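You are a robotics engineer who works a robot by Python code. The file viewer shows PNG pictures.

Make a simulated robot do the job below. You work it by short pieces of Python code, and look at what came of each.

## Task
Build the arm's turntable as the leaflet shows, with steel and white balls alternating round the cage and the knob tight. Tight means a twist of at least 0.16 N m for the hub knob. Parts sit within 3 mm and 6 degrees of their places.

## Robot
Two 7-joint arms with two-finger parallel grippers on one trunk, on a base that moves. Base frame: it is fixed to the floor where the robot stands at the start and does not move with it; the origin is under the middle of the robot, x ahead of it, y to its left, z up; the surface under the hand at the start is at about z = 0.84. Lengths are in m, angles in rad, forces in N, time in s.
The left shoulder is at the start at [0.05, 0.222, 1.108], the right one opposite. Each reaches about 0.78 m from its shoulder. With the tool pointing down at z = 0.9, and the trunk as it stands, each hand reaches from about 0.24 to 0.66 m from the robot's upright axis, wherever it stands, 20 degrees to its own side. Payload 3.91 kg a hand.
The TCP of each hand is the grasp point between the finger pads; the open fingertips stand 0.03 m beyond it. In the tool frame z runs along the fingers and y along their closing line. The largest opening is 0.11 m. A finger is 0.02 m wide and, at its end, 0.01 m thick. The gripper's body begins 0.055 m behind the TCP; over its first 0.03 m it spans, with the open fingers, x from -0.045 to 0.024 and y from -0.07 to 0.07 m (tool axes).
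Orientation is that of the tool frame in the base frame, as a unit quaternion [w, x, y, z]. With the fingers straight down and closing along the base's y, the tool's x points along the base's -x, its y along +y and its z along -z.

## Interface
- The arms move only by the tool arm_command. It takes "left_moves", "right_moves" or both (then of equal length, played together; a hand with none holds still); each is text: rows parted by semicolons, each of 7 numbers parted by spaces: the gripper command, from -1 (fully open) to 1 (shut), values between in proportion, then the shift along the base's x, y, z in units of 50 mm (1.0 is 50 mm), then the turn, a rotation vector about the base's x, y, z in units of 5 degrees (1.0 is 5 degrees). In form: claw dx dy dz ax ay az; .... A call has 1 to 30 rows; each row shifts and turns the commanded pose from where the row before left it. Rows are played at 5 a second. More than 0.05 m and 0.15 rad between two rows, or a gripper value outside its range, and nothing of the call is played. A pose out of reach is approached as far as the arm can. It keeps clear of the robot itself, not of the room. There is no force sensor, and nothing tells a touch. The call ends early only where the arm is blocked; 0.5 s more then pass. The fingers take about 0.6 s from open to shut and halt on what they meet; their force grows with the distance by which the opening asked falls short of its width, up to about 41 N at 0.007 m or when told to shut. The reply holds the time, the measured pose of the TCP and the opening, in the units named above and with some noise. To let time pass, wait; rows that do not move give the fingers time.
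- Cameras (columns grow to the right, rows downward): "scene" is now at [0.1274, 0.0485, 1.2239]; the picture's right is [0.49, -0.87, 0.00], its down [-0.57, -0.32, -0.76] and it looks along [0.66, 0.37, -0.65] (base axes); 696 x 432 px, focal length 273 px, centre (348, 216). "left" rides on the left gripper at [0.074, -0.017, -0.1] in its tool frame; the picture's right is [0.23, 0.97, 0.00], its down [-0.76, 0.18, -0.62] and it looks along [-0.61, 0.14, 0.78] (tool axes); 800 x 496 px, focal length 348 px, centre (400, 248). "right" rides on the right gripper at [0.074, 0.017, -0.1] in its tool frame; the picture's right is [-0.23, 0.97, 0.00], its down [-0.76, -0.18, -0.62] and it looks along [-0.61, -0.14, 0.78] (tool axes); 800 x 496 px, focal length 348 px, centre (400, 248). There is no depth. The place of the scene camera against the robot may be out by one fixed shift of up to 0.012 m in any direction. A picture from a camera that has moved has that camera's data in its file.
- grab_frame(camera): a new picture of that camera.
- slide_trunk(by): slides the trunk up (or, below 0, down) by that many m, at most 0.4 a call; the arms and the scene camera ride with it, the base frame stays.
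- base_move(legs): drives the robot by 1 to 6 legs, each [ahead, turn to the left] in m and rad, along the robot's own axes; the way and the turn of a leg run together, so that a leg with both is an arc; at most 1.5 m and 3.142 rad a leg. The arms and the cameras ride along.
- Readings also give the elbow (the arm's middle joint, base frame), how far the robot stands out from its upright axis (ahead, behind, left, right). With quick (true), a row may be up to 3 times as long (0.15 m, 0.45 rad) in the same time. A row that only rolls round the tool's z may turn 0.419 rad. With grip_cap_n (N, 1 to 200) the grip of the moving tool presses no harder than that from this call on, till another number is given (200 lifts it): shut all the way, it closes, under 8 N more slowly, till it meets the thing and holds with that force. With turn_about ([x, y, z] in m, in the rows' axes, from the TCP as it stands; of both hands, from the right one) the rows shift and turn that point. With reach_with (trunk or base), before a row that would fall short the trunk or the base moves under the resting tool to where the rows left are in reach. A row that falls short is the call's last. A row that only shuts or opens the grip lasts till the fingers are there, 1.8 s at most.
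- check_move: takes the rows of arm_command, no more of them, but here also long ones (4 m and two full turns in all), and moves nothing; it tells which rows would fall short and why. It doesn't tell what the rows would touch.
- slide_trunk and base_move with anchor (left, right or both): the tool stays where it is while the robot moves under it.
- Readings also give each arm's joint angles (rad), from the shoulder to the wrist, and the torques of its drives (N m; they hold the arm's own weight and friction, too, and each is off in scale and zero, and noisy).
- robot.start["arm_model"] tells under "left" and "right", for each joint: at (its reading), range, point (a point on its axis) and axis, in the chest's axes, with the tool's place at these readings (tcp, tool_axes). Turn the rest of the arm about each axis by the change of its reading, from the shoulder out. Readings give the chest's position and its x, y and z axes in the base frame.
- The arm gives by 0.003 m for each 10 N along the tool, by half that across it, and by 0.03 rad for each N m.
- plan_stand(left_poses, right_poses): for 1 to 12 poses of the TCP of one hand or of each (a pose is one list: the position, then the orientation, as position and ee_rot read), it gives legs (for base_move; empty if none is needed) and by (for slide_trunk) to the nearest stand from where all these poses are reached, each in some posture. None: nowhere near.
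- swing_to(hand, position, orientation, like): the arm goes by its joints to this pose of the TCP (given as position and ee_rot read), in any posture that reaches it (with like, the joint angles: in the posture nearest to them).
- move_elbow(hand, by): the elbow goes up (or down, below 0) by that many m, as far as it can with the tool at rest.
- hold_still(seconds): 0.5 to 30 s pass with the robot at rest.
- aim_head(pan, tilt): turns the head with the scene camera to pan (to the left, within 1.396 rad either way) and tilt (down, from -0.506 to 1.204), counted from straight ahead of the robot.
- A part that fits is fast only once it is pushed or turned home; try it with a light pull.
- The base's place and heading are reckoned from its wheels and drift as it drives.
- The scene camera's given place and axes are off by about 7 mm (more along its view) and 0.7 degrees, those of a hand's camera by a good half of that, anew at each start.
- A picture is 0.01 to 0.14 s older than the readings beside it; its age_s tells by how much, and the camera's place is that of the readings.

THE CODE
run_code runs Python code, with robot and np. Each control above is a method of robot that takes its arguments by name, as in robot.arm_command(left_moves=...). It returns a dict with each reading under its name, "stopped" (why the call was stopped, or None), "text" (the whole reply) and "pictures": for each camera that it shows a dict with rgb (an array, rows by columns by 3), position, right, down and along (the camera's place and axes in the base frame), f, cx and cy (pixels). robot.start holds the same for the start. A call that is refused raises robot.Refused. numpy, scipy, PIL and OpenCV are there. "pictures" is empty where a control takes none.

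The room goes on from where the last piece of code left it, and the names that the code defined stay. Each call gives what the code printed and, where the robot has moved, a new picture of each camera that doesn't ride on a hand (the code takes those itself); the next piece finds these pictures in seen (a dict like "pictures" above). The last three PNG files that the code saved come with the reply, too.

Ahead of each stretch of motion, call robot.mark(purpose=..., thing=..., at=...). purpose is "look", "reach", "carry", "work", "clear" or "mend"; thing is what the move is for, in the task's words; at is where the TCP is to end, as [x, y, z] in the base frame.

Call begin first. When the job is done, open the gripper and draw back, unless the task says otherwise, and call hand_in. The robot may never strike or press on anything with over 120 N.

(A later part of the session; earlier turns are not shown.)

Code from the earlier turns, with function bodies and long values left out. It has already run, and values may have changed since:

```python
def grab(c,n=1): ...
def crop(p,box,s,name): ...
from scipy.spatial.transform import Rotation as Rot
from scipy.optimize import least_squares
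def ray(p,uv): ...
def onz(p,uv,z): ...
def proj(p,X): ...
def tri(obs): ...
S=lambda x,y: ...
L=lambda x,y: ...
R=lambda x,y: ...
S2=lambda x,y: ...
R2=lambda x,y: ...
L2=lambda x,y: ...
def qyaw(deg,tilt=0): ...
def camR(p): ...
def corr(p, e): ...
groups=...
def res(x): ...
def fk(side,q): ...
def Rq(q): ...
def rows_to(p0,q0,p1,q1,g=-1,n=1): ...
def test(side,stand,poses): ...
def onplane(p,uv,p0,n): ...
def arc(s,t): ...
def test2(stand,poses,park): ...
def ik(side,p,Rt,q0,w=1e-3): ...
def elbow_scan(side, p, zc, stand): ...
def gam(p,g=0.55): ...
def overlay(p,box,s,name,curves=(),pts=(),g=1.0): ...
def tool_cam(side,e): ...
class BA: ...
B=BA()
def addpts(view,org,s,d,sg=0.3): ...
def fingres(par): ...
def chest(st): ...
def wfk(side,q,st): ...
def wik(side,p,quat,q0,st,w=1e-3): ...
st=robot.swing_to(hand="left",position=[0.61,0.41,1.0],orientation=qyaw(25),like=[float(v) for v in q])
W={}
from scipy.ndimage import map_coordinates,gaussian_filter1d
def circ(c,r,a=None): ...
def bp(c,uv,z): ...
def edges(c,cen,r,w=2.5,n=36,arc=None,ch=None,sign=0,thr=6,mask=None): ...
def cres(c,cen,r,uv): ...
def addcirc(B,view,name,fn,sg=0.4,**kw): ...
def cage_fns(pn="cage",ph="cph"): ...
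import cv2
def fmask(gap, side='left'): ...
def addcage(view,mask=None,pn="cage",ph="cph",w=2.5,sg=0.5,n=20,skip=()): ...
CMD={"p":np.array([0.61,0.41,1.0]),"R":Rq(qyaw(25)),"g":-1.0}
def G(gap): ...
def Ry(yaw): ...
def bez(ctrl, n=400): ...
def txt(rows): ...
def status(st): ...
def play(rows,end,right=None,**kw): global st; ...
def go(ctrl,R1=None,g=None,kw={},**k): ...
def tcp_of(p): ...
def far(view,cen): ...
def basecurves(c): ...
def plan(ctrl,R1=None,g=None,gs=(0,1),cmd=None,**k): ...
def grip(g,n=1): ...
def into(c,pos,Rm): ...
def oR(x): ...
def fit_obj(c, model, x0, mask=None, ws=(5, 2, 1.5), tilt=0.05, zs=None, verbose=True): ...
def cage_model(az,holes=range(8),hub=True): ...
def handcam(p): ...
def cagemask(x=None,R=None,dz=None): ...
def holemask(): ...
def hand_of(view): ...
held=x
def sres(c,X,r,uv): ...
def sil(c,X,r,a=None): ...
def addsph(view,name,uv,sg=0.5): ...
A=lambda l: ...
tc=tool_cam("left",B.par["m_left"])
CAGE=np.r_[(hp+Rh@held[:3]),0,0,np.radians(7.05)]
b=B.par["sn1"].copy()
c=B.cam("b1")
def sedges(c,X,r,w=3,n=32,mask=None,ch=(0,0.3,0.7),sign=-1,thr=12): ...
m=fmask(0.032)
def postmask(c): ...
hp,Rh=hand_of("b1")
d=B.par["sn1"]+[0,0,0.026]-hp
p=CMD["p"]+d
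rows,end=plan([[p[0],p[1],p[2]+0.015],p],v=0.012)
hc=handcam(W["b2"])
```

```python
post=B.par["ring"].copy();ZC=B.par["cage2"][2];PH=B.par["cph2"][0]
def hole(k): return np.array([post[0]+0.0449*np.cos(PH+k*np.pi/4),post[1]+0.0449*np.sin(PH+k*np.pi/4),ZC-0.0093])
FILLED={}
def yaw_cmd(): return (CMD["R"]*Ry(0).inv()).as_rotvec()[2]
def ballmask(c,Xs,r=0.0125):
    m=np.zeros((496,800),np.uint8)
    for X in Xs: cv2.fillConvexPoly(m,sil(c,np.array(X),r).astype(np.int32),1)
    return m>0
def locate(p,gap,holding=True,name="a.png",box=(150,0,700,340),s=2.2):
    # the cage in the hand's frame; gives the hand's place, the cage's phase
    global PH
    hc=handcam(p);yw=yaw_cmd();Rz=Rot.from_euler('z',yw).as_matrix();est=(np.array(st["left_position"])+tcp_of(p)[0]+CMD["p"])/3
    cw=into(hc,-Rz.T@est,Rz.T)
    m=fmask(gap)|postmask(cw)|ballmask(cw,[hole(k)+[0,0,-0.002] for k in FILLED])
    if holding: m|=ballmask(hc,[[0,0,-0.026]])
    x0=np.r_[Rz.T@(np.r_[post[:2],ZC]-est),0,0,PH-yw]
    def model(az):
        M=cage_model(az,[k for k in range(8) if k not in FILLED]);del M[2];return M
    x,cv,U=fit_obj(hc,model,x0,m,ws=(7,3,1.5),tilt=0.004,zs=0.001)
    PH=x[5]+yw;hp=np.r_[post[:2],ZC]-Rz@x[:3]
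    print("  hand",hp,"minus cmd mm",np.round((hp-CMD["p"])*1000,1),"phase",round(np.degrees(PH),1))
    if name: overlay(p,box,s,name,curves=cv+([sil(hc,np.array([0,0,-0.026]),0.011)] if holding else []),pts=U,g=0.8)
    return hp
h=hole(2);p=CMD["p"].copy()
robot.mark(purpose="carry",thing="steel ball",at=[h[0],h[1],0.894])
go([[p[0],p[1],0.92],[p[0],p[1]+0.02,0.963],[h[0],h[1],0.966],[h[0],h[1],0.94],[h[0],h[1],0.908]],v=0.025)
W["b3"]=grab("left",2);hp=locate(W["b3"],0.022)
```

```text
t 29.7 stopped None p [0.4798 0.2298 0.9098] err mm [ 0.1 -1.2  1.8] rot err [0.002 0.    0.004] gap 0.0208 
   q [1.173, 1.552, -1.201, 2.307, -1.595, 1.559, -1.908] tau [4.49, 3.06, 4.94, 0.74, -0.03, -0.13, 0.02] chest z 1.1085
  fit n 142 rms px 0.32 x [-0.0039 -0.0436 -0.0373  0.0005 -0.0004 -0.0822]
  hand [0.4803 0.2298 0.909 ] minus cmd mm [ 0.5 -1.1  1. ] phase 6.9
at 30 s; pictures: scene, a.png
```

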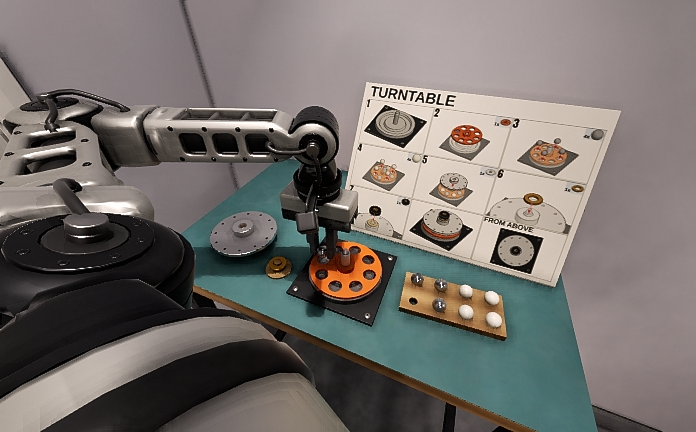

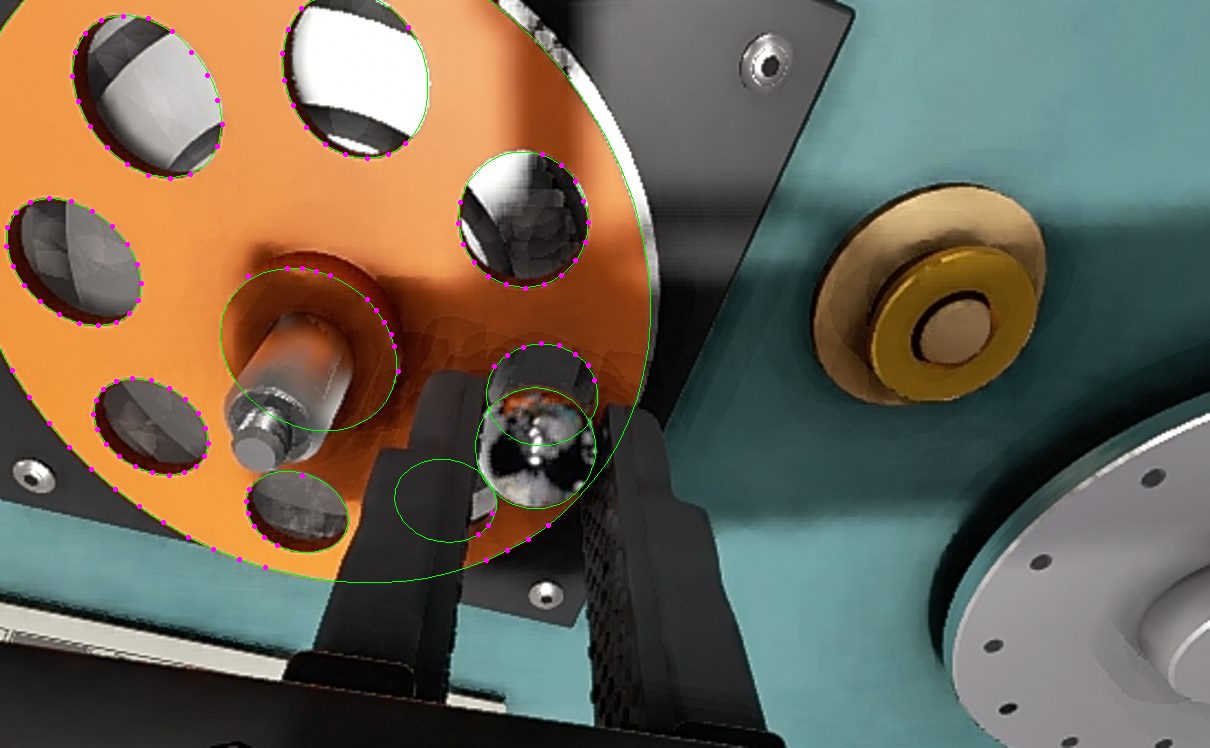

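```python
def setdown(k,hp,kind,gap=0.029):
    h=hole(k);p=CMD["p"]+(np.r_[h[:2],h[2]+0.0315]-hp)
    rows,end=plan([[p[0],p[1],p[2]+0.007],p],v=0.009);end["g"]=G(gap)
    play(rows+grip(rows[-1][0])+grip(G(gap)),end);FILLED[k]=kind
setdown(2,hp,"steel")
W["b4"]=grab("left",2);hp=locate(W["b4"],0.031,holding=False)
```

```text
t 30.9 stopped None p [0.4817 0.2325 0.8935] err mm [2.4 0.4 0.6] rot err [0.    0.    0.004] gap 0.0285 
   q [1.134, 1.553, -1.229, 2.3, -1.639, 1.506, -1.915] tau [4.73, 3.47, 4.9, 0.54, 0.01, 0.02, 0.08] chest z 1.1085
  fit n 128 rms px 0.26 x [-0.0048 -0.0449 -0.0206  0.0007  0.0003 -0.082 ]
  hand [0.4809 0.2314 0.8924] minus cmd mm [ 1.6 -0.7 -0.6] phase 6.9
at 31 s; pictures: scene, a.png
```

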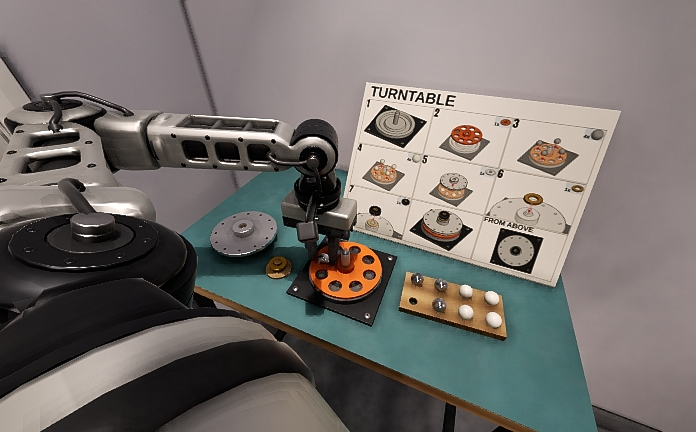

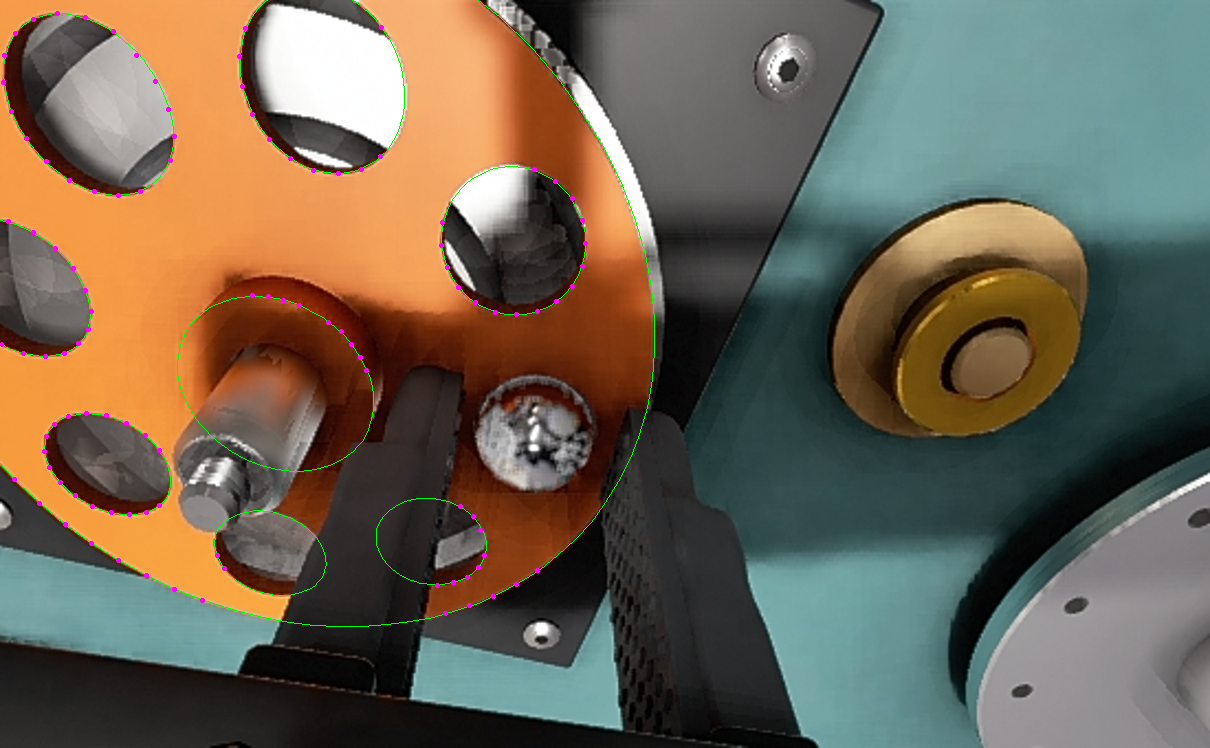

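```python
FF=np.array([0.0014,0.0008,0.0003])
def fetch(name,kind,yaw=None,high=True,gap=0.030):
    b=B.par[name].copy();p=CMD["p"].copy();t=b+[0,0,0.026]+FF
    robot.mark(purpose="reach",thing=kind+" ball",at=[float(b[0]),float(b[1]),0.885])
    zt=0.962 if high else 0.935
    ctrl=[[p[0],p[1],p[2]+0.025],[p[0],p[1],zt],[t[0],t[1],zt-(0 if high else 0.003)],[t[0],t[1],0.915],t]
    rows,end=plan(ctrl,R1=None if yaw is None else Ry(yaw),v=0.025,rs=(0.22,0.8))
    end["g"]=G(0.0175)
    play(rows+grip(rows[-1][0])+grip(G(0.0175)),end)
    p=grab("left",2);W["g_"+name]=p
    hp=locate(p,0.022,box=(250,60,800,340),s=2.2)
    off=Rot.from_euler('z',-yaw_cmd()).apply(b-hp);print("  ball in hand",off)
    return off
off=fetch("sf1","steel")
```

```text
t 35.1 stopped None p [0.5289 0.0687 0.8844] err mm [ 1.9  2.2 -0.9] rot err [0.    0.    0.004] gap 0.0204 
   q [1.215, 0.887, -1.265, 2.039, -1.758, 1.693, -1.557] tau [9.56, 0.79, 5.36, 1.37, -0.01, 0.09, 0.09] chest z 1.1082
  fit n 139 rms px 0.26 x [-0.0174  0.1237 -0.012   0.0001 -0.001  -0.0823]
  hand [0.5271 0.0687 0.8837] minus cmd mm [ 0.1  2.2 -1.6] phase 6.9
  ball in hand [-0.0021 -0.0026 -0.0247]
at 35 s; pictures: scene, a.png
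```

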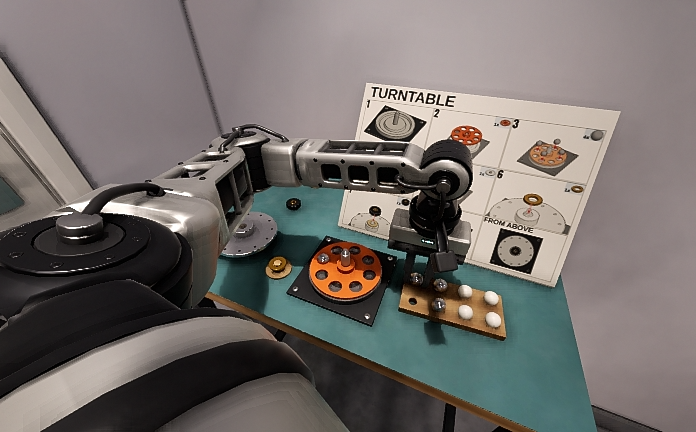

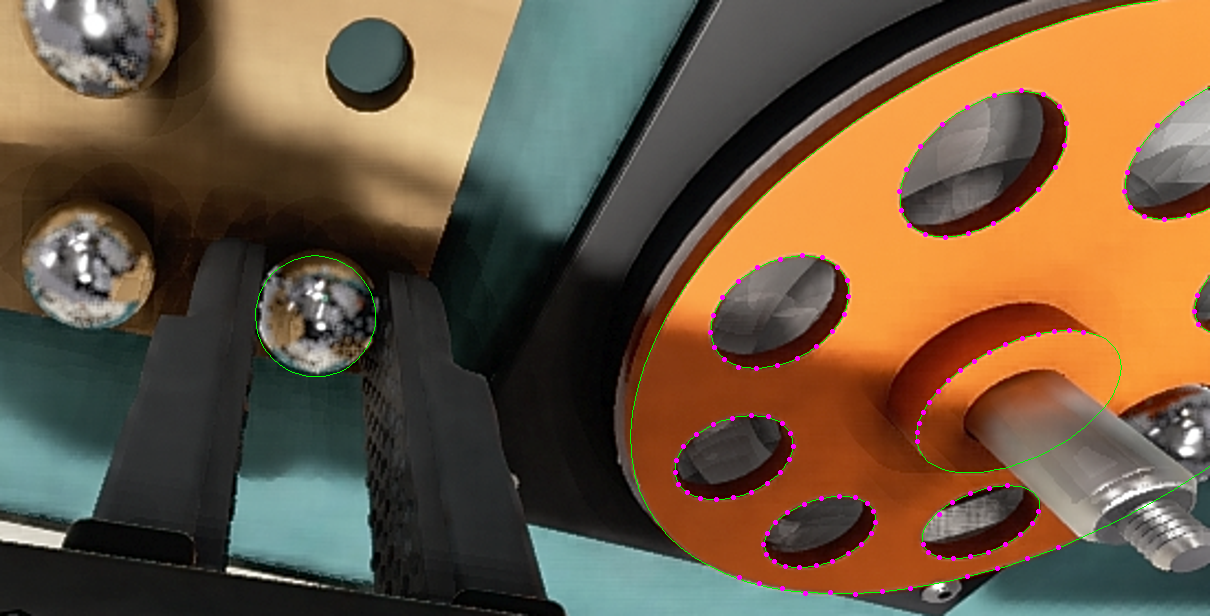

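```python
FF=np.zeros(3)
def carry(k,off,kind,yaw=None,high=False):
    h=hole(k);p=CMD["p"].copy();yw=yaw_cmd() if yaw is None else np.radians(yaw)
    t=h-Rot.from_euler('z',yw).apply([off[0],0,0])
    robot.mark(purpose="carry",thing=kind+" ball",at=[float(t[0]),float(t[1]),0.894])
    zt=0.965 if high else 0.935
    go([[p[0],p[1],0.912],[p[0],p[1],zt],[t[0],t[1],zt+0.003],[t[0],t[1],0.922],[t[0],t[1],0.906]],R1=None if yaw is None else Ry(yaw),v=0.025,rs=(0.2,0.8))
    p=grab("left",2);W["h%d"%k]=p
    return locate(p,0.022,name="b.png")
def setdown(k,hp,kind,off,gap=0.029):
    h=hole(k)-Rot.from_euler('z',yaw_cmd()).apply([off[0],0,0]);p=CMD["p"]+(np.r_[h[:2],h[2]+0.0325]-hp)
    assert np.linalg.norm((p-CMD["p"])[:2])<0.005,p-CMD["p"]
    rows,end=plan([[p[0],p[1],p[2]+0.006],p],v=0.009);end["g"]=G(gap)
    play(rows+grip(rows[-1][0])+grip(G(gap)),end);FILLED[k]=kind
    p=grab("left",2);W["d%d"%k]=p
    return locate(p,0.031,holding=False,name="c.png")
off[0]=-0.0017
hp=carry(0,off,"steel");hp=setdown(0,hp,"steel",off)
```

```text
t 37.7 stopped None p [0.5321 0.1925 0.9066] err mm [0.6 0.4 0.6] rot err [0.002 0.    0.004] gap 0.0204 
   q [1.169, 1.302, -1.161, 2.117, -1.648, 1.646, -1.871] tau [6.92, 2.23, 5.44, 0.63, -0.02, -0.1, 0.09] chest z 1.1082
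  fit n 106 rms px 0.41 x [-0.0461  0.004  -0.0348 -0.0013 -0.0018 -0.0827]
  hand [0.5312 0.1918 0.9066] minus cmd mm [-0.3 -0.3  0.6] phase 6.9
t 38.9 stopped None p [0.5305 0.1932 0.8955] err mm [-1.3  0.8  1.1] rot err [-0.     0.002  0.004] gap 0.0294 
   q [1.147, 1.306, -1.175, 2.117, -1.67, 1.616, -1.874] tau [7.06, 2.69, 5.48, 0.85, 0.02, -0.01, 0.07] chest z 1.1082
  fit n 95 rms px 0.32 x [-0.0458  0.0031 -0.024  -0.001  -0.0011 -0.0846]
  hand [0.5307 0.1926 0.8958] minus cmd mm [-1.   0.2  1.4] phase 6.8
at 39 s; pictures: scene, b.png, c.png
```

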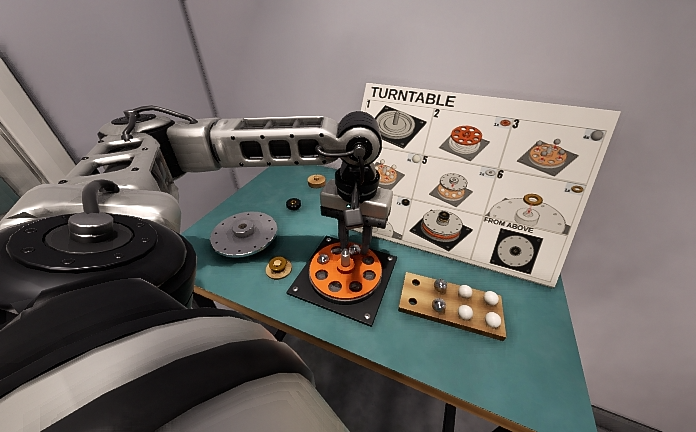

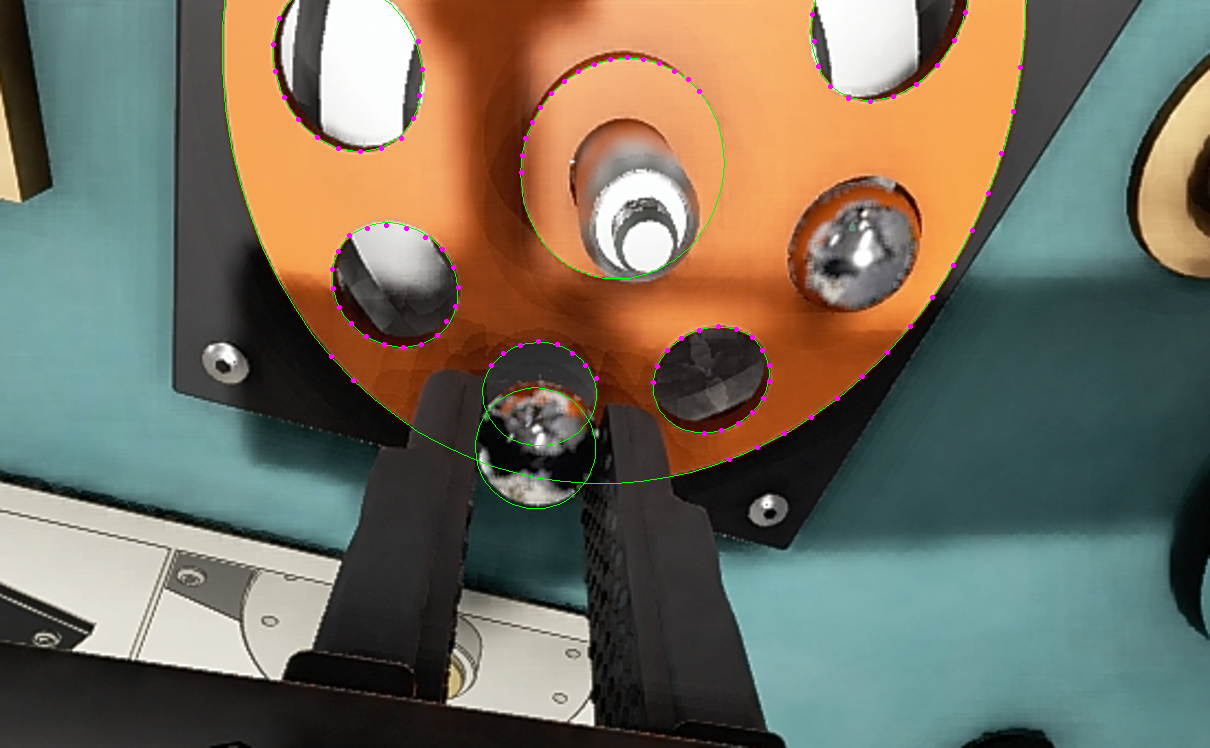

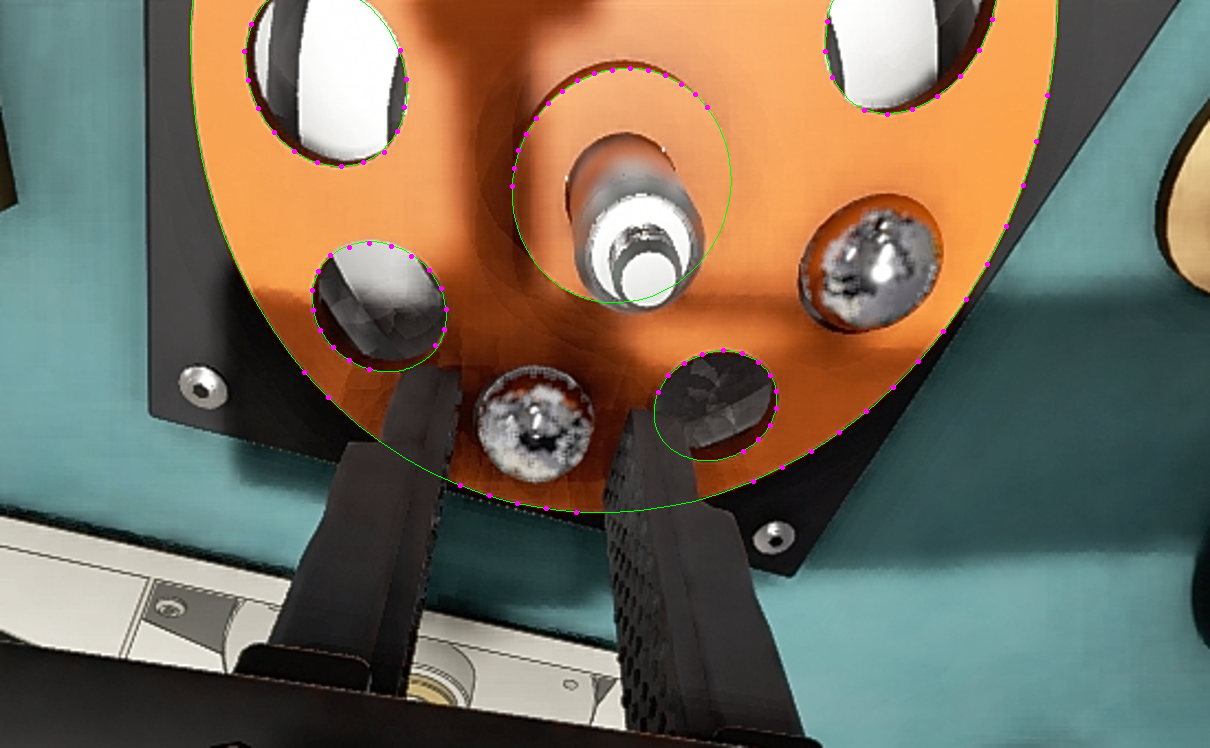

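```python
off=fetch("sn2","steel",high=False)
assert 0.018<st["left_finger_gap"]<0.023 and abs(off[0])<0.004 and -0.0285<off[2]<-0.023
hp=carry(4,off,"steel");hp=setdown(4,hp,"steel",off)
```

```text
t 42.8 stopped None p [0.4945 0.0182 0.8844] err mm [ 0.2  0.1 -0.6] rot err [-0.     0.002  0.004] gap 0.0207 
   q [1.276, 0.735, -1.36, 2.07, -1.756, 1.684, -1.361] tau [9.69, 0.06, 5.5, 1.32, -0.05, -0.09, 0.0] chest z 1.1106
  fit n 95 rms px 0.28 x [ 0.0247  0.1665 -0.0127 -0.0006 -0.0033 -0.0848]
  hand [0.4945 0.0184 0.8844] minus cmd mm [ 0.2  0.2 -0.5] phase 6.7
  ball in hand [-0.0002 -0.0002 -0.0255]
t 45.7 stopped None p [0.4417 0.1813 0.9068] err mm [0.8 0.1 0.8] rot err [0.002 0.002 0.002] gap 0.0207 
   q [1.185, 1.429, -1.232, 2.466, -1.637, 1.588, -1.637] tau [4.7, 2.02, 4.34, 0.68, -0.05, -0.07, 0.05] chest z 1.1106
  fit n 42 rms px 0.41 x [ 0.044  -0.0028 -0.0337 -0.0013 -0.0027 -0.0817]
  hand [0.4416 0.1803 0.9055] minus cmd mm [ 0.7 -0.8 -0.5] phase 6.9
t 46.8 stopped None p [0.4388 0.1797 0.8967] err mm [-1.4 -2.2  1.2] rot err [0.002 0.002 0.002] gap 0.0295 
   q [1.157, 1.428, -1.251, 2.468, -1.676, 1.56, -1.634] tau [4.42, 2.97, 4.33, 0.61, -0.02, -0.04, 0.01] chest z 1.1106
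  fit n 27 rms px 0.19 x [ 0.0456 -0.0026 -0.0235  0.0003 -0.0011 -0.0821]
  hand [0.44   0.1797 0.8952] minus cmd mm [-0.1 -2.1 -0.2] phase 6.9
at 47 s; pictures: scene, a.png, b.png, c.png
```

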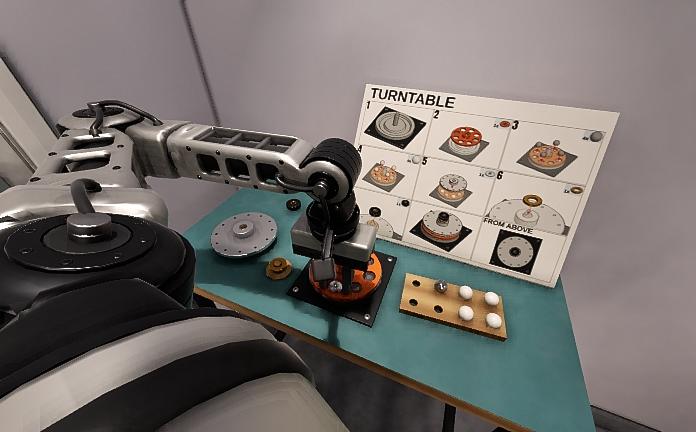

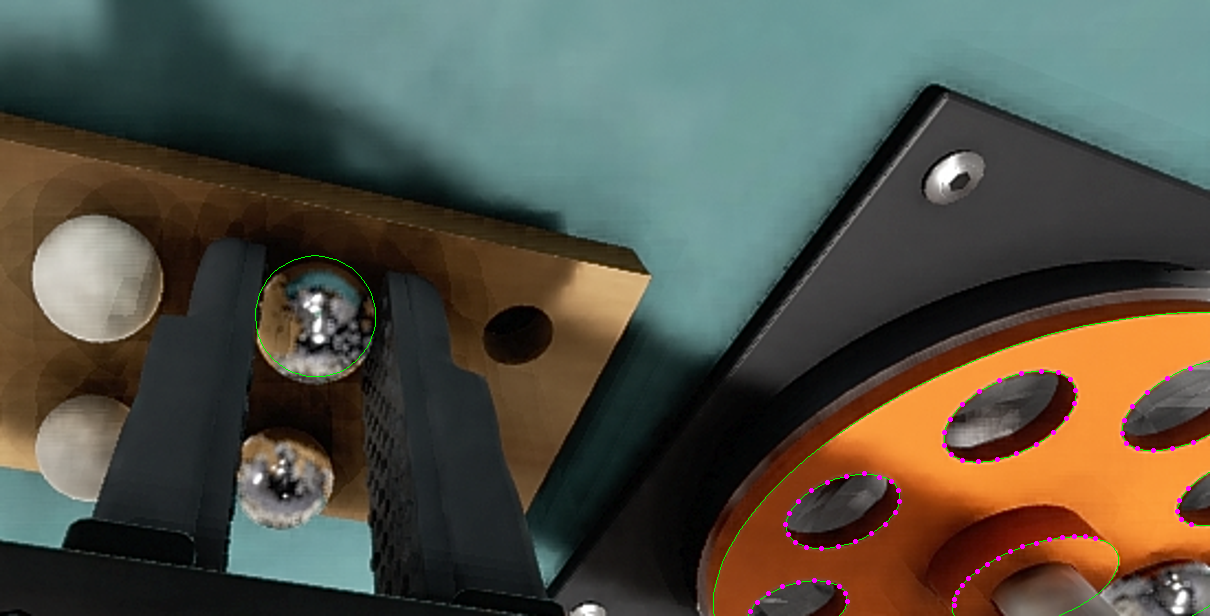

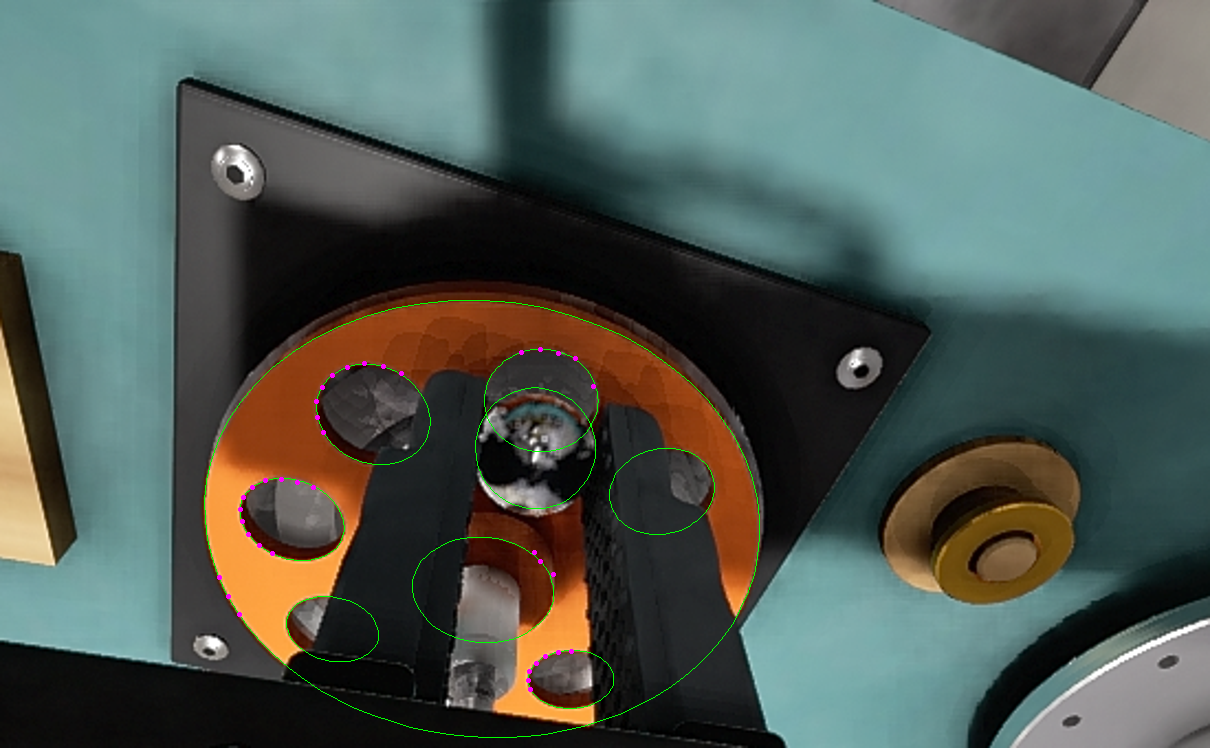

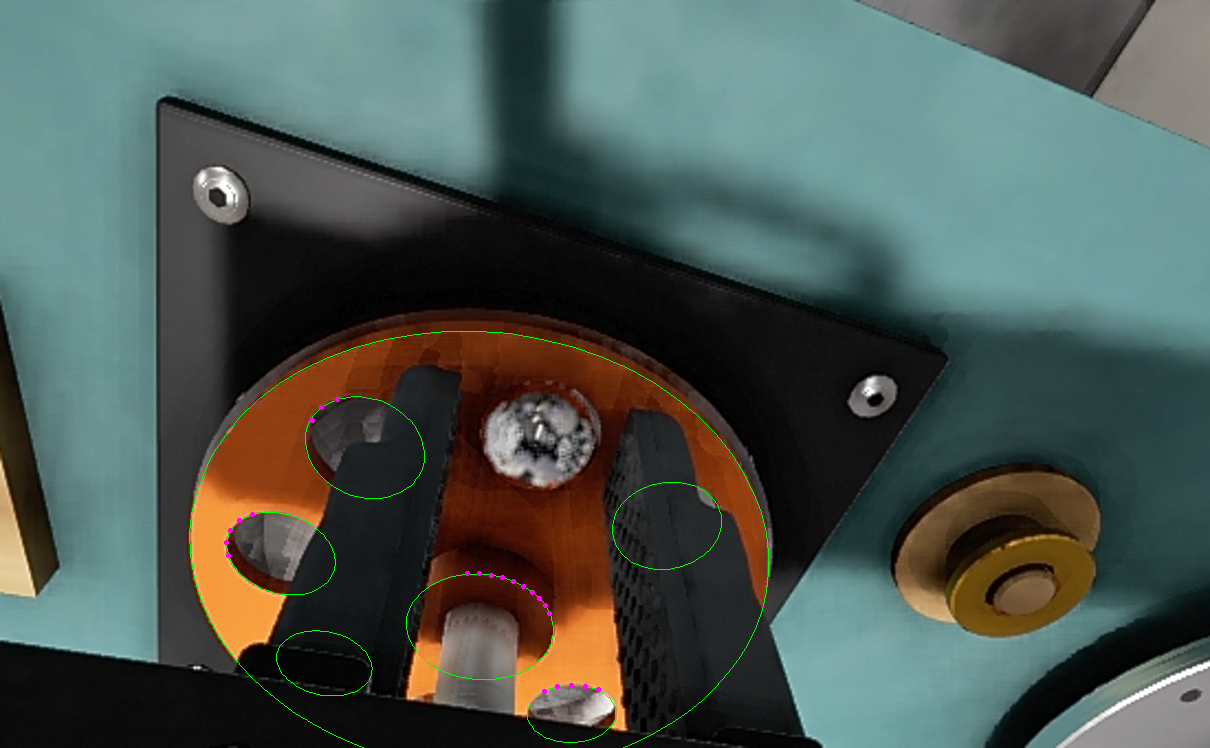

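```python
def fetch(name,kind,yaw=None,z0=0.935,z1=0.932,rs=(0.22,0.8)):
    b=B.par[name].copy();p=CMD["p"].copy();t=b+[0,0,0.026]
    robot.mark(purpose="reach",thing=kind+" ball",at=[float(b[0]),float(b[1]),0.885])
    ctrl=[[p[0],p[1],p[2]+0.025],[p[0],p[1],z0],[t[0],t[1],z1],[t[0],t[1],0.912],t]
    rows,end=plan(ctrl,R1=None if yaw is None else Ry(yaw),v=0.025,rs=rs)
    end["g"]=G(0.0175)
    play(rows+grip(rows[-1][0])+grip(G(0.0175)),end)
    p=grab("left",2);W["g_"+name]=p
    if kind=="steel":
        hp=locate(p,0.022,box=(250,60,800,340),s=2.2)
        off=Rot.from_euler('z',-yaw_cmd()).apply(b-hp)
    else:
        hc=handcam(p);off=np.array([0,0,-0.026])
        for w in(7,2):
            u=sedges(hc,off,0.011,w=w,n=48,thr=6)
            off=least_squares(lambda x:np.r_[sres(hc,x,0.0109,u)/0.4,(x-[0,0,-0.026])/[0.003,0.0005,0.001]],off,loss='soft_l1',x_scale=0.001).x
        overlay(p,(150,0,800,340),2,"a.png",curves=[sil(hc,off,0.011)],pts=u,g=0.8)
    print("  ball in hand",off)
    assert 0.018<st["left_finger_gap"]<0.023 and abs(off[0])<0.004 and -0.0285<off[2]<-0.023
    return off
off=fetch("sf2","steel",z0=0.952)
hp=carry(6,off,"steel");hp=setdown(6,hp,"steel",off)
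```

```text
t 50.7 stopped None p [0.5336 0.0263 0.8858] err mm [-0.2 -0.1  0.8] rot err [0.002 0.002 0.002] gap 0.0205 
   q [1.272, 0.745, -1.325, 1.943, -1.758, 1.688, -1.504] tau [10.39, -0.11, 5.65, 1.42, -0.01, 0.0, 0.06] chest z 1.1103
  fit n 93 rms px 0.2 x [-0.0153  0.1655 -0.0136 -0.0007 -0.0015 -0.0812]
  hand [0.5335 0.0273 0.8853] minus cmd mm [-0.3  0.9  0.3] phase 6.9
  ball in hand [ 0.0001 -0.0009 -0.0263]
t 53.3 stopped None p [0.4907 0.1424 0.9067] err mm [0.2 0.6 0.7] rot err [0.002 0.002 0.002] gap 0.0205 
   q [1.236, 1.194, -1.251, 2.26, -1.658, 1.655, -1.621] tau [6.99, 1.93, 5.03, 1.07, 0.04, -0.09, 0.05] chest z 1.1107
  fit n 93 rms px 0.29 x [ 0.0029  0.0457 -0.0342 -0.0015 -0.002  -0.0826]
  hand [0.4916 0.141  0.9059] minus cmd mm [ 1.  -0.8 -0.1] phase 6.9
t 54.4 stopped None p [0.4894 0.1418 0.8967] err mm [-0.1 -0.8  1.7] rot err [0.002 0.002 0.002] gap 0.0295 
   q [1.211, 1.201, -1.265, 2.264, -1.688, 1.63, -1.623] tau [7.27, 1.85, 5.1, 0.94, 0.01, -0.01, 0.07] chest z 1.1107
  fit n 93 rms px 0.25 x [ 0.0043  0.0445 -0.0237 -0.0007 -0.0018 -0.0818]
  hand [0.4899 0.1419 0.8954] minus cmd mm [ 0.5 -0.7  0.4] phase 6.9
at 54 s; pictures: scene, a.png, b.png, c.png
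```

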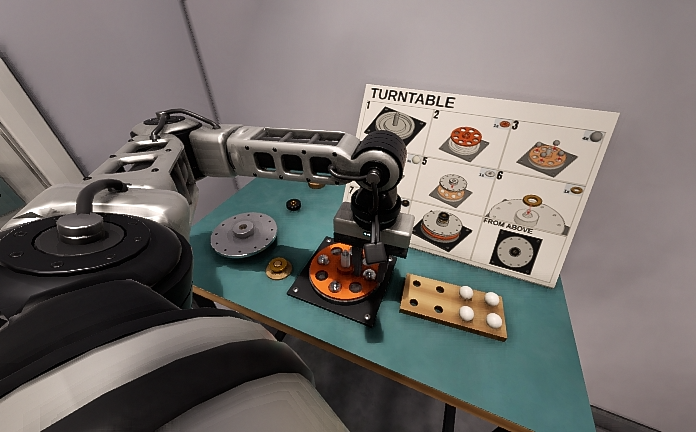

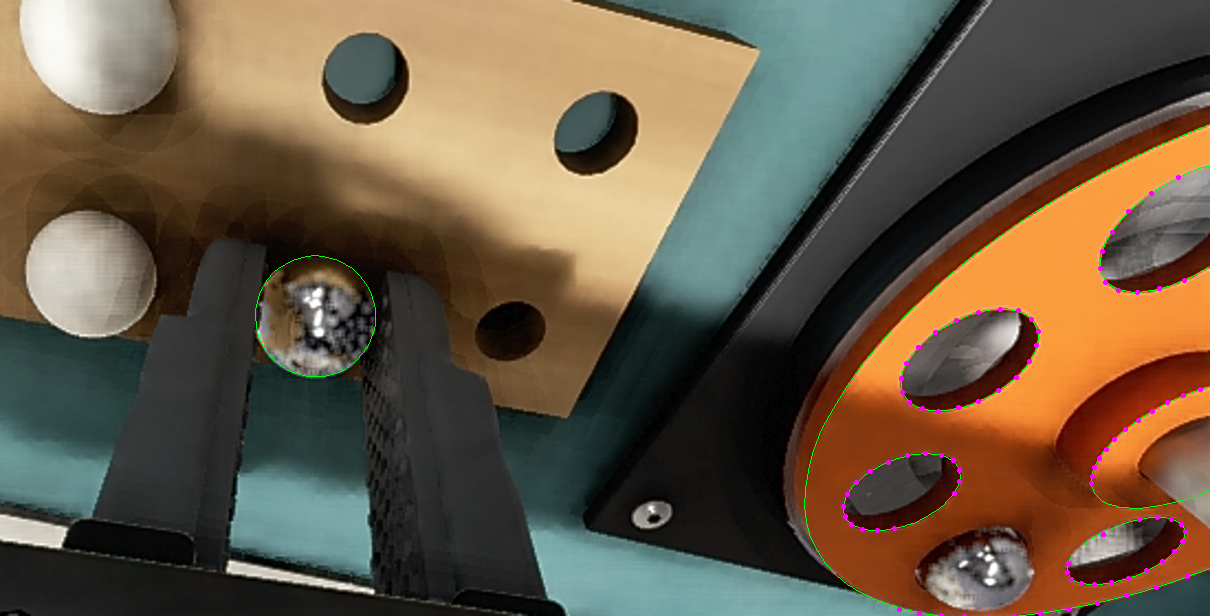

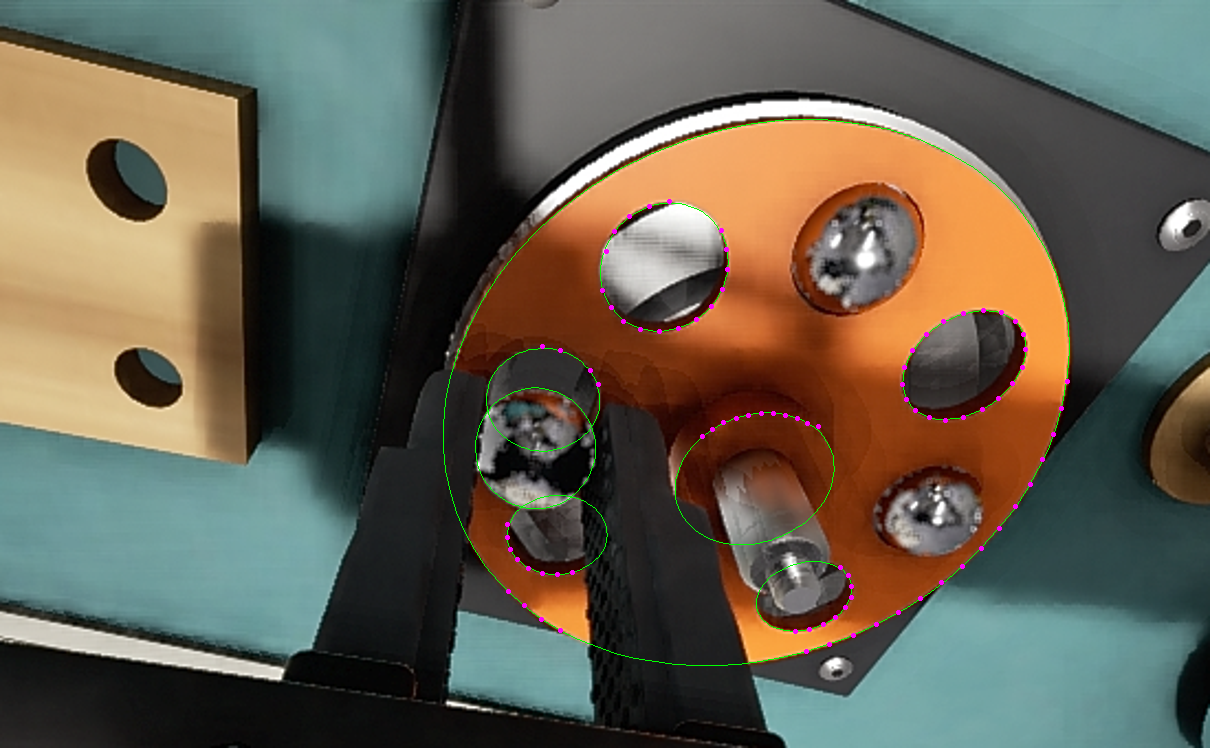

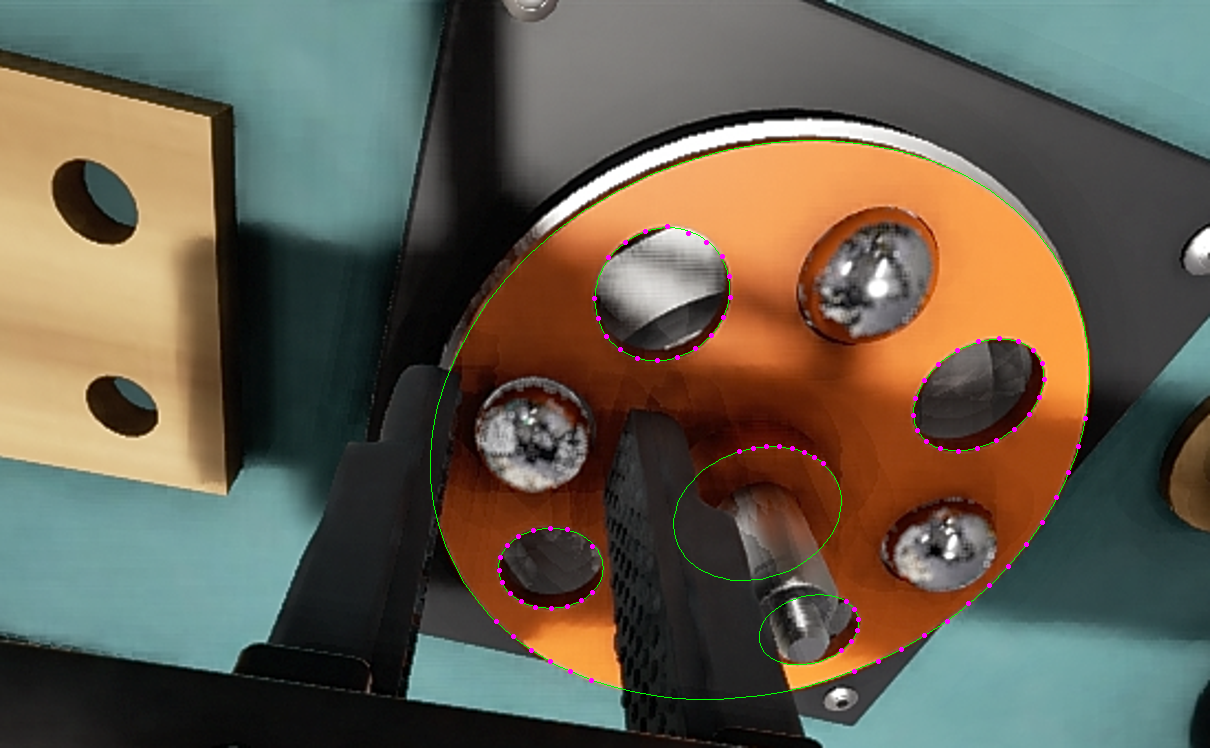

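```python
off=fetch("wn1","white",yaw=52,z0=0.94)
hp=carry(3,off,"white",high=True);hp=setdown(3,hp,"white",off)
```

```text
t 58.0 stopped None p [ 0.5041 -0.0209  0.8857] err mm [1.5 0.1 0.7] rot err [0.    0.    0.002] gap 0.0205 
   q [1.309, 0.599, -1.37, 1.953, -1.754, 1.696, -0.637] tau [10.41, -0.25, 5.46, 1.3, -0.05, -0.1, 0.11] chest z 1.1064
  ball in hand [-0.0006 -0.0001 -0.0238]
t 62.2 stopped None p [0.4496 0.2138 0.9072] err mm [-0.6 -0.7  1.2] rot err [0.    0.    0.002] gap 0.0205 
   q [1.237, 1.569, -1.281, 2.431, -1.606, 1.541, -1.096] tau [4.16, 1.58, 4.47, 0.17, 0.04, 0.01, 0.05] chest z 1.1069
  fit n 86 rms px 0.3 x [-0.0005 -0.0458 -0.0339  0.0021 -0.0021 -0.786 ]
  hand [0.4495 0.215  0.9057] minus cmd mm [-0.8  0.4 -0.3] phase 7.0
t 63.3 stopped None p [0.4498 0.2133 0.8946] err mm [-1.2 -0.8 -0.7] rot err [-0.003  0.001  0.002] gap 0.0293 
   q [1.21, 1.559, -1.302, 2.426, -1.642, 1.513, -1.091] tau [3.72, 2.41, 4.58, 0.52, 0.03, -0.05, 0.02] chest z 1.1069
  fit n 71 rms px 0.26 x [ 0.0002 -0.0444 -0.0228  0.002  -0.0008 -0.7869]
  hand [0.4501 0.2136 0.8946] minus cmd mm [-0.9 -0.5 -0.7] phase 6.9
at 63 s; pictures: scene, a.png, b.png, c.png
```

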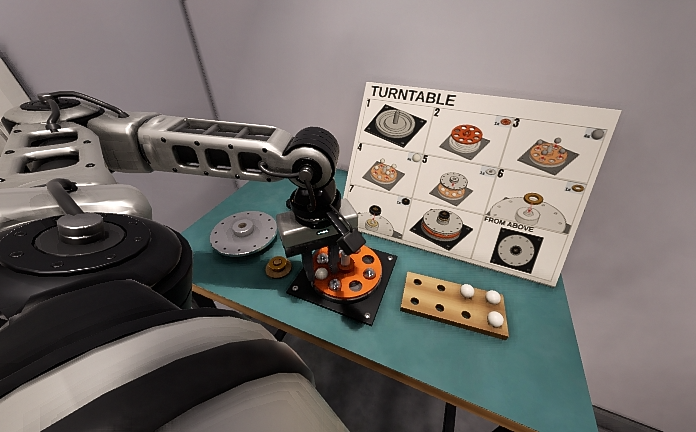

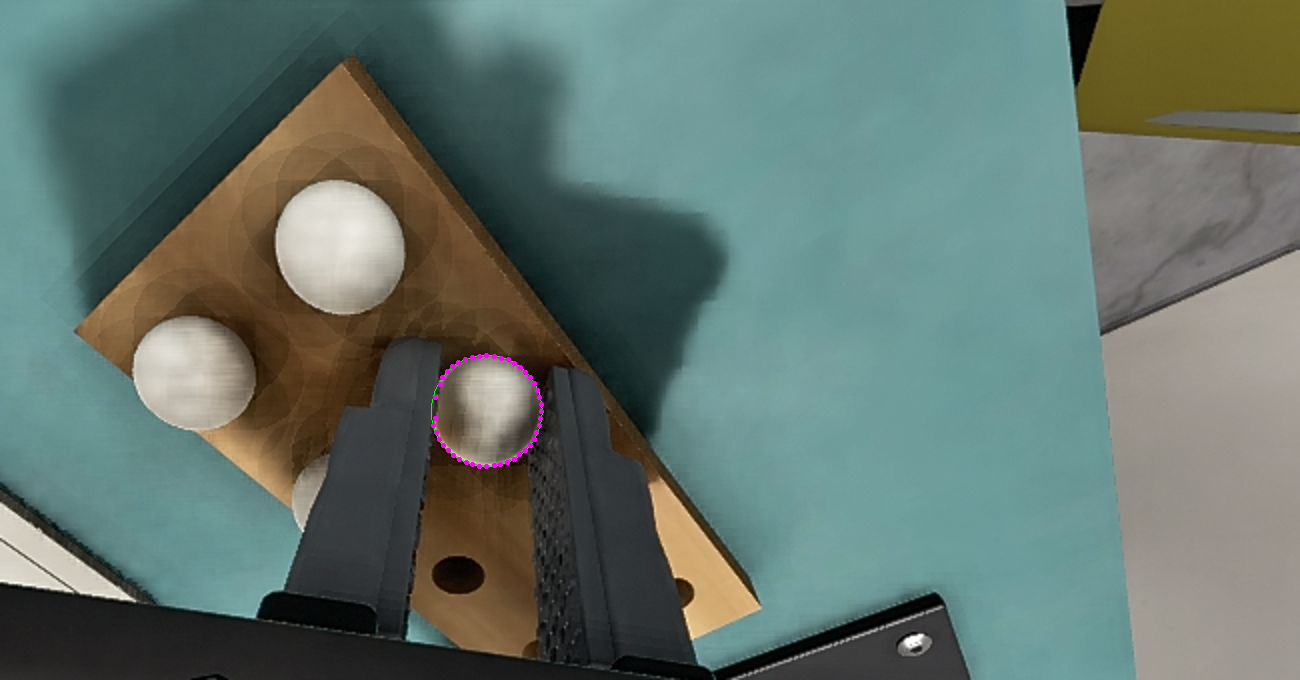

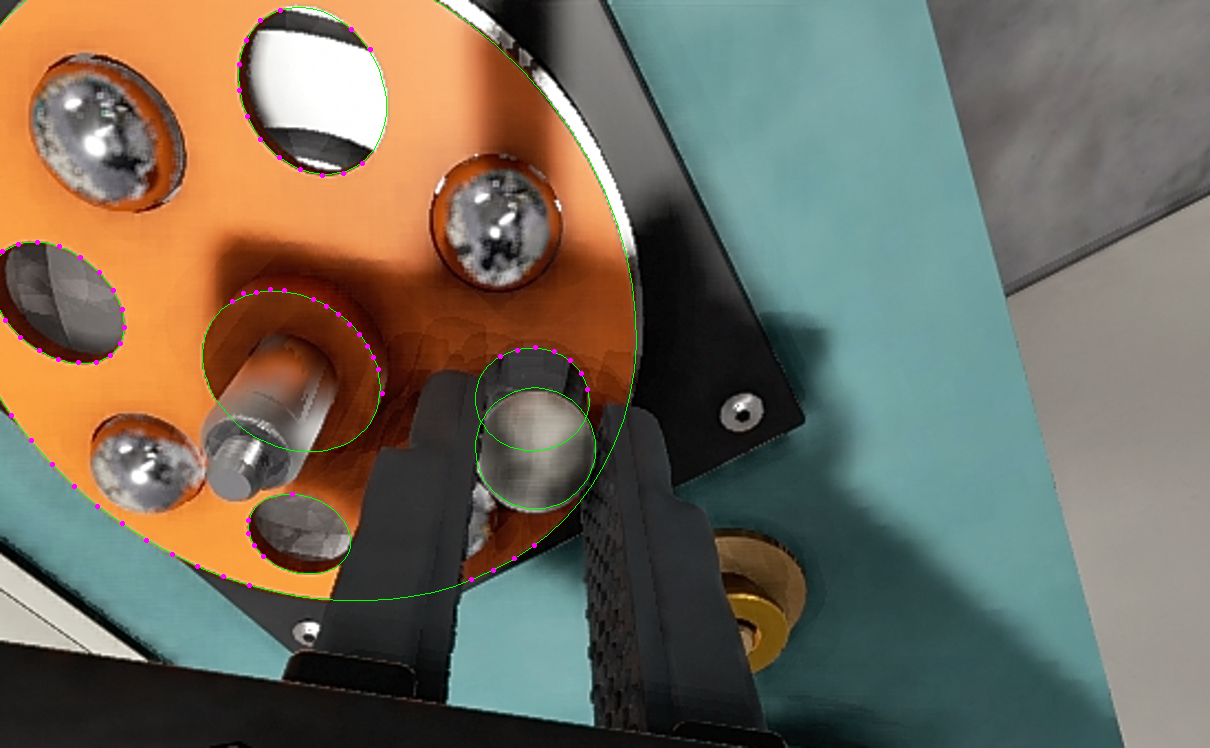

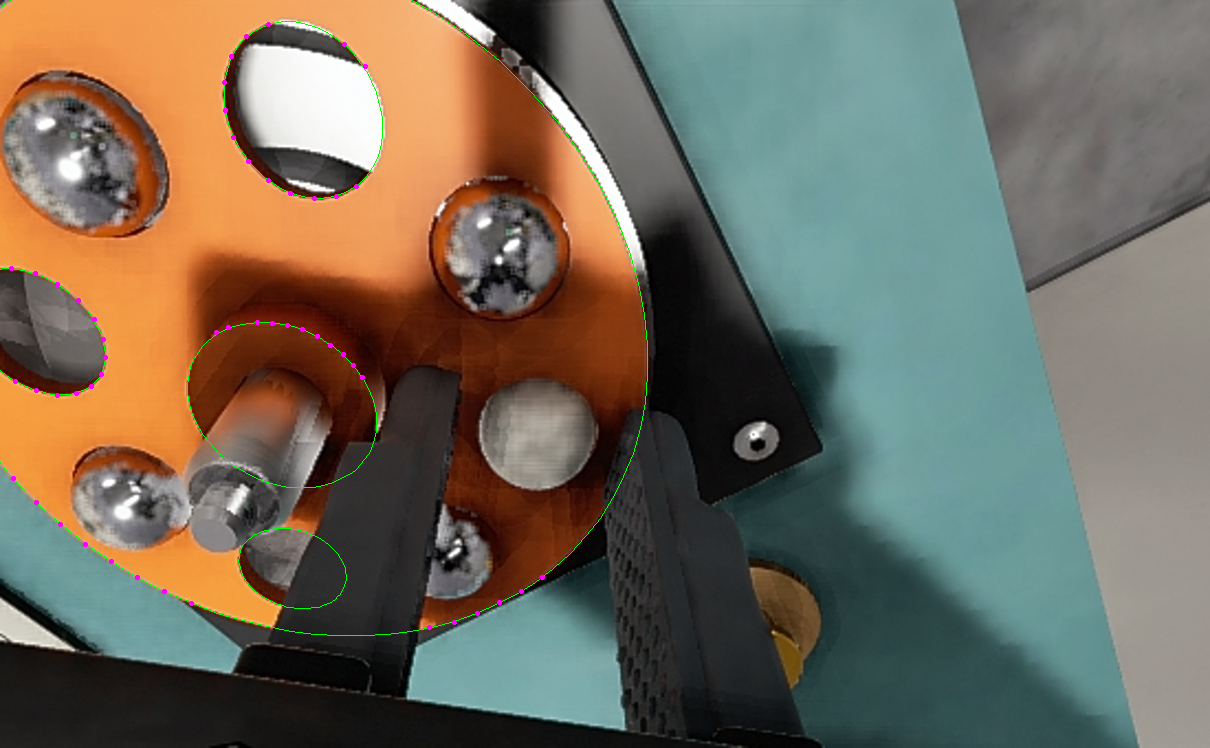

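```python
def whiteoff(p):
    hc=handcam(p);off=np.array([0,0,-0.026])
    for w in(7,2):
        u=sedges(hc,off,0.011,w=w,n=48,thr=6)
        off=least_squares(lambda x:np.r_[sres(hc,x[:3],x[3],u)/0.4,(x-[0,0,-0.026,0.011])/[0.003,0.0005,0.0007,0.0003]],np.r_[off,0.011],loss='soft_l1',x_scale=0.001).x[:3]
    overlay(p,(150,0,800,340),1.5,"a.png",curves=[sil(hc,off,0.011)],pts=u,g=0.8);return off
def fetchw(name,yaw=None,z0=0.935,z1=0.932,rs=(0.22,0.8)):
    b=B.par[name].copy();p=CMD["p"].copy();t=b+[0,0,0.026]
    robot.mark(purpose="reach",thing="white ball",at=[float(b[0]),float(b[1]),0.885])
    ctrl=[[p[0],p[1],p[2]+0.025],[p[0],p[1],z0],[t[0],t[1],z1],[t[0],t[1],0.912],t]
    rows,end=plan(ctrl,R1=None if yaw is None else Ry(yaw),v=0.025,rs=rs)
    end["g"]=G(0.0175)
    play(rows+grip(rows[-1][0])+grip(G(0.0175)),end)
    p=grab("left",2);W["g_"+name]=p;off=whiteoff(p)
    print("  ball in hand",off)
    assert 0.018<st["left_finger_gap"]<0.023 and abs(off[0])<0.004 and -0.0285<off[2]<-0.023
    return off
off=fetchw("wf1",z0=0.968,z1=0.945)
hp=carry(7,off,"white");hp=setdown(7,hp,"white",off)
```

```text
t 68.2 stopped None p [ 0.5413 -0.0137  0.8853] err mm [-0.6 -0.6  0.2] rot err [0.    0.    0.002] gap 0.0203 
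   q [1.318, 0.611, -1.368, 1.827, -1.758, 1.677, -0.773] tau [11.54, -0.29, 5.75, 1.42, -0.01, -0.01, 0.1] chest z 1.1085
  ball in hand [ 0.0019  0.0002 -0.0259]
t 71.3 stopped None p [0.518  0.1582 0.908 ] err mm [-1.4  1.   2. ] rot err [0.    0.    0.002] gap 0.0203 
   q [1.251, 1.218, -1.246, 2.166, -1.646, 1.653, -1.033] tau [7.24, 2.06, 5.57, 1.03, 0.01, -0.11, 0.04] chest z 1.1085
  fit n 54 rms px 0.27 x [ 0.0024  0.0428 -0.0357  0.0006  0.0006 -0.7873]
  hand [0.5175 0.1581 0.9075] minus cmd mm [-1.9  0.9  1.5] phase 6.9
t 72.4 stopped None p [0.5199 0.1581 0.8937] err mm [-1.4  1.9  0.2] rot err [0.    0.    0.002] gap 0.0292 
   q [1.223, 1.21, -1.264, 2.15, -1.681, 1.621, -1.04] tau [7.27, 1.72, 5.52, 1.04, 0.02, -0.02, 0.06] chest z 1.1085
  fit n 52 rms px 0.35 x [ 0.0019  0.0461 -0.022  -0.0009 -0.0015 -0.788 ]
  hand [0.5204 0.1565 0.8937] minus cmd mm [-0.8  0.3  0.2] phase 6.8
at 72 s; pictures: scene, a.png, b.png, c.png
```

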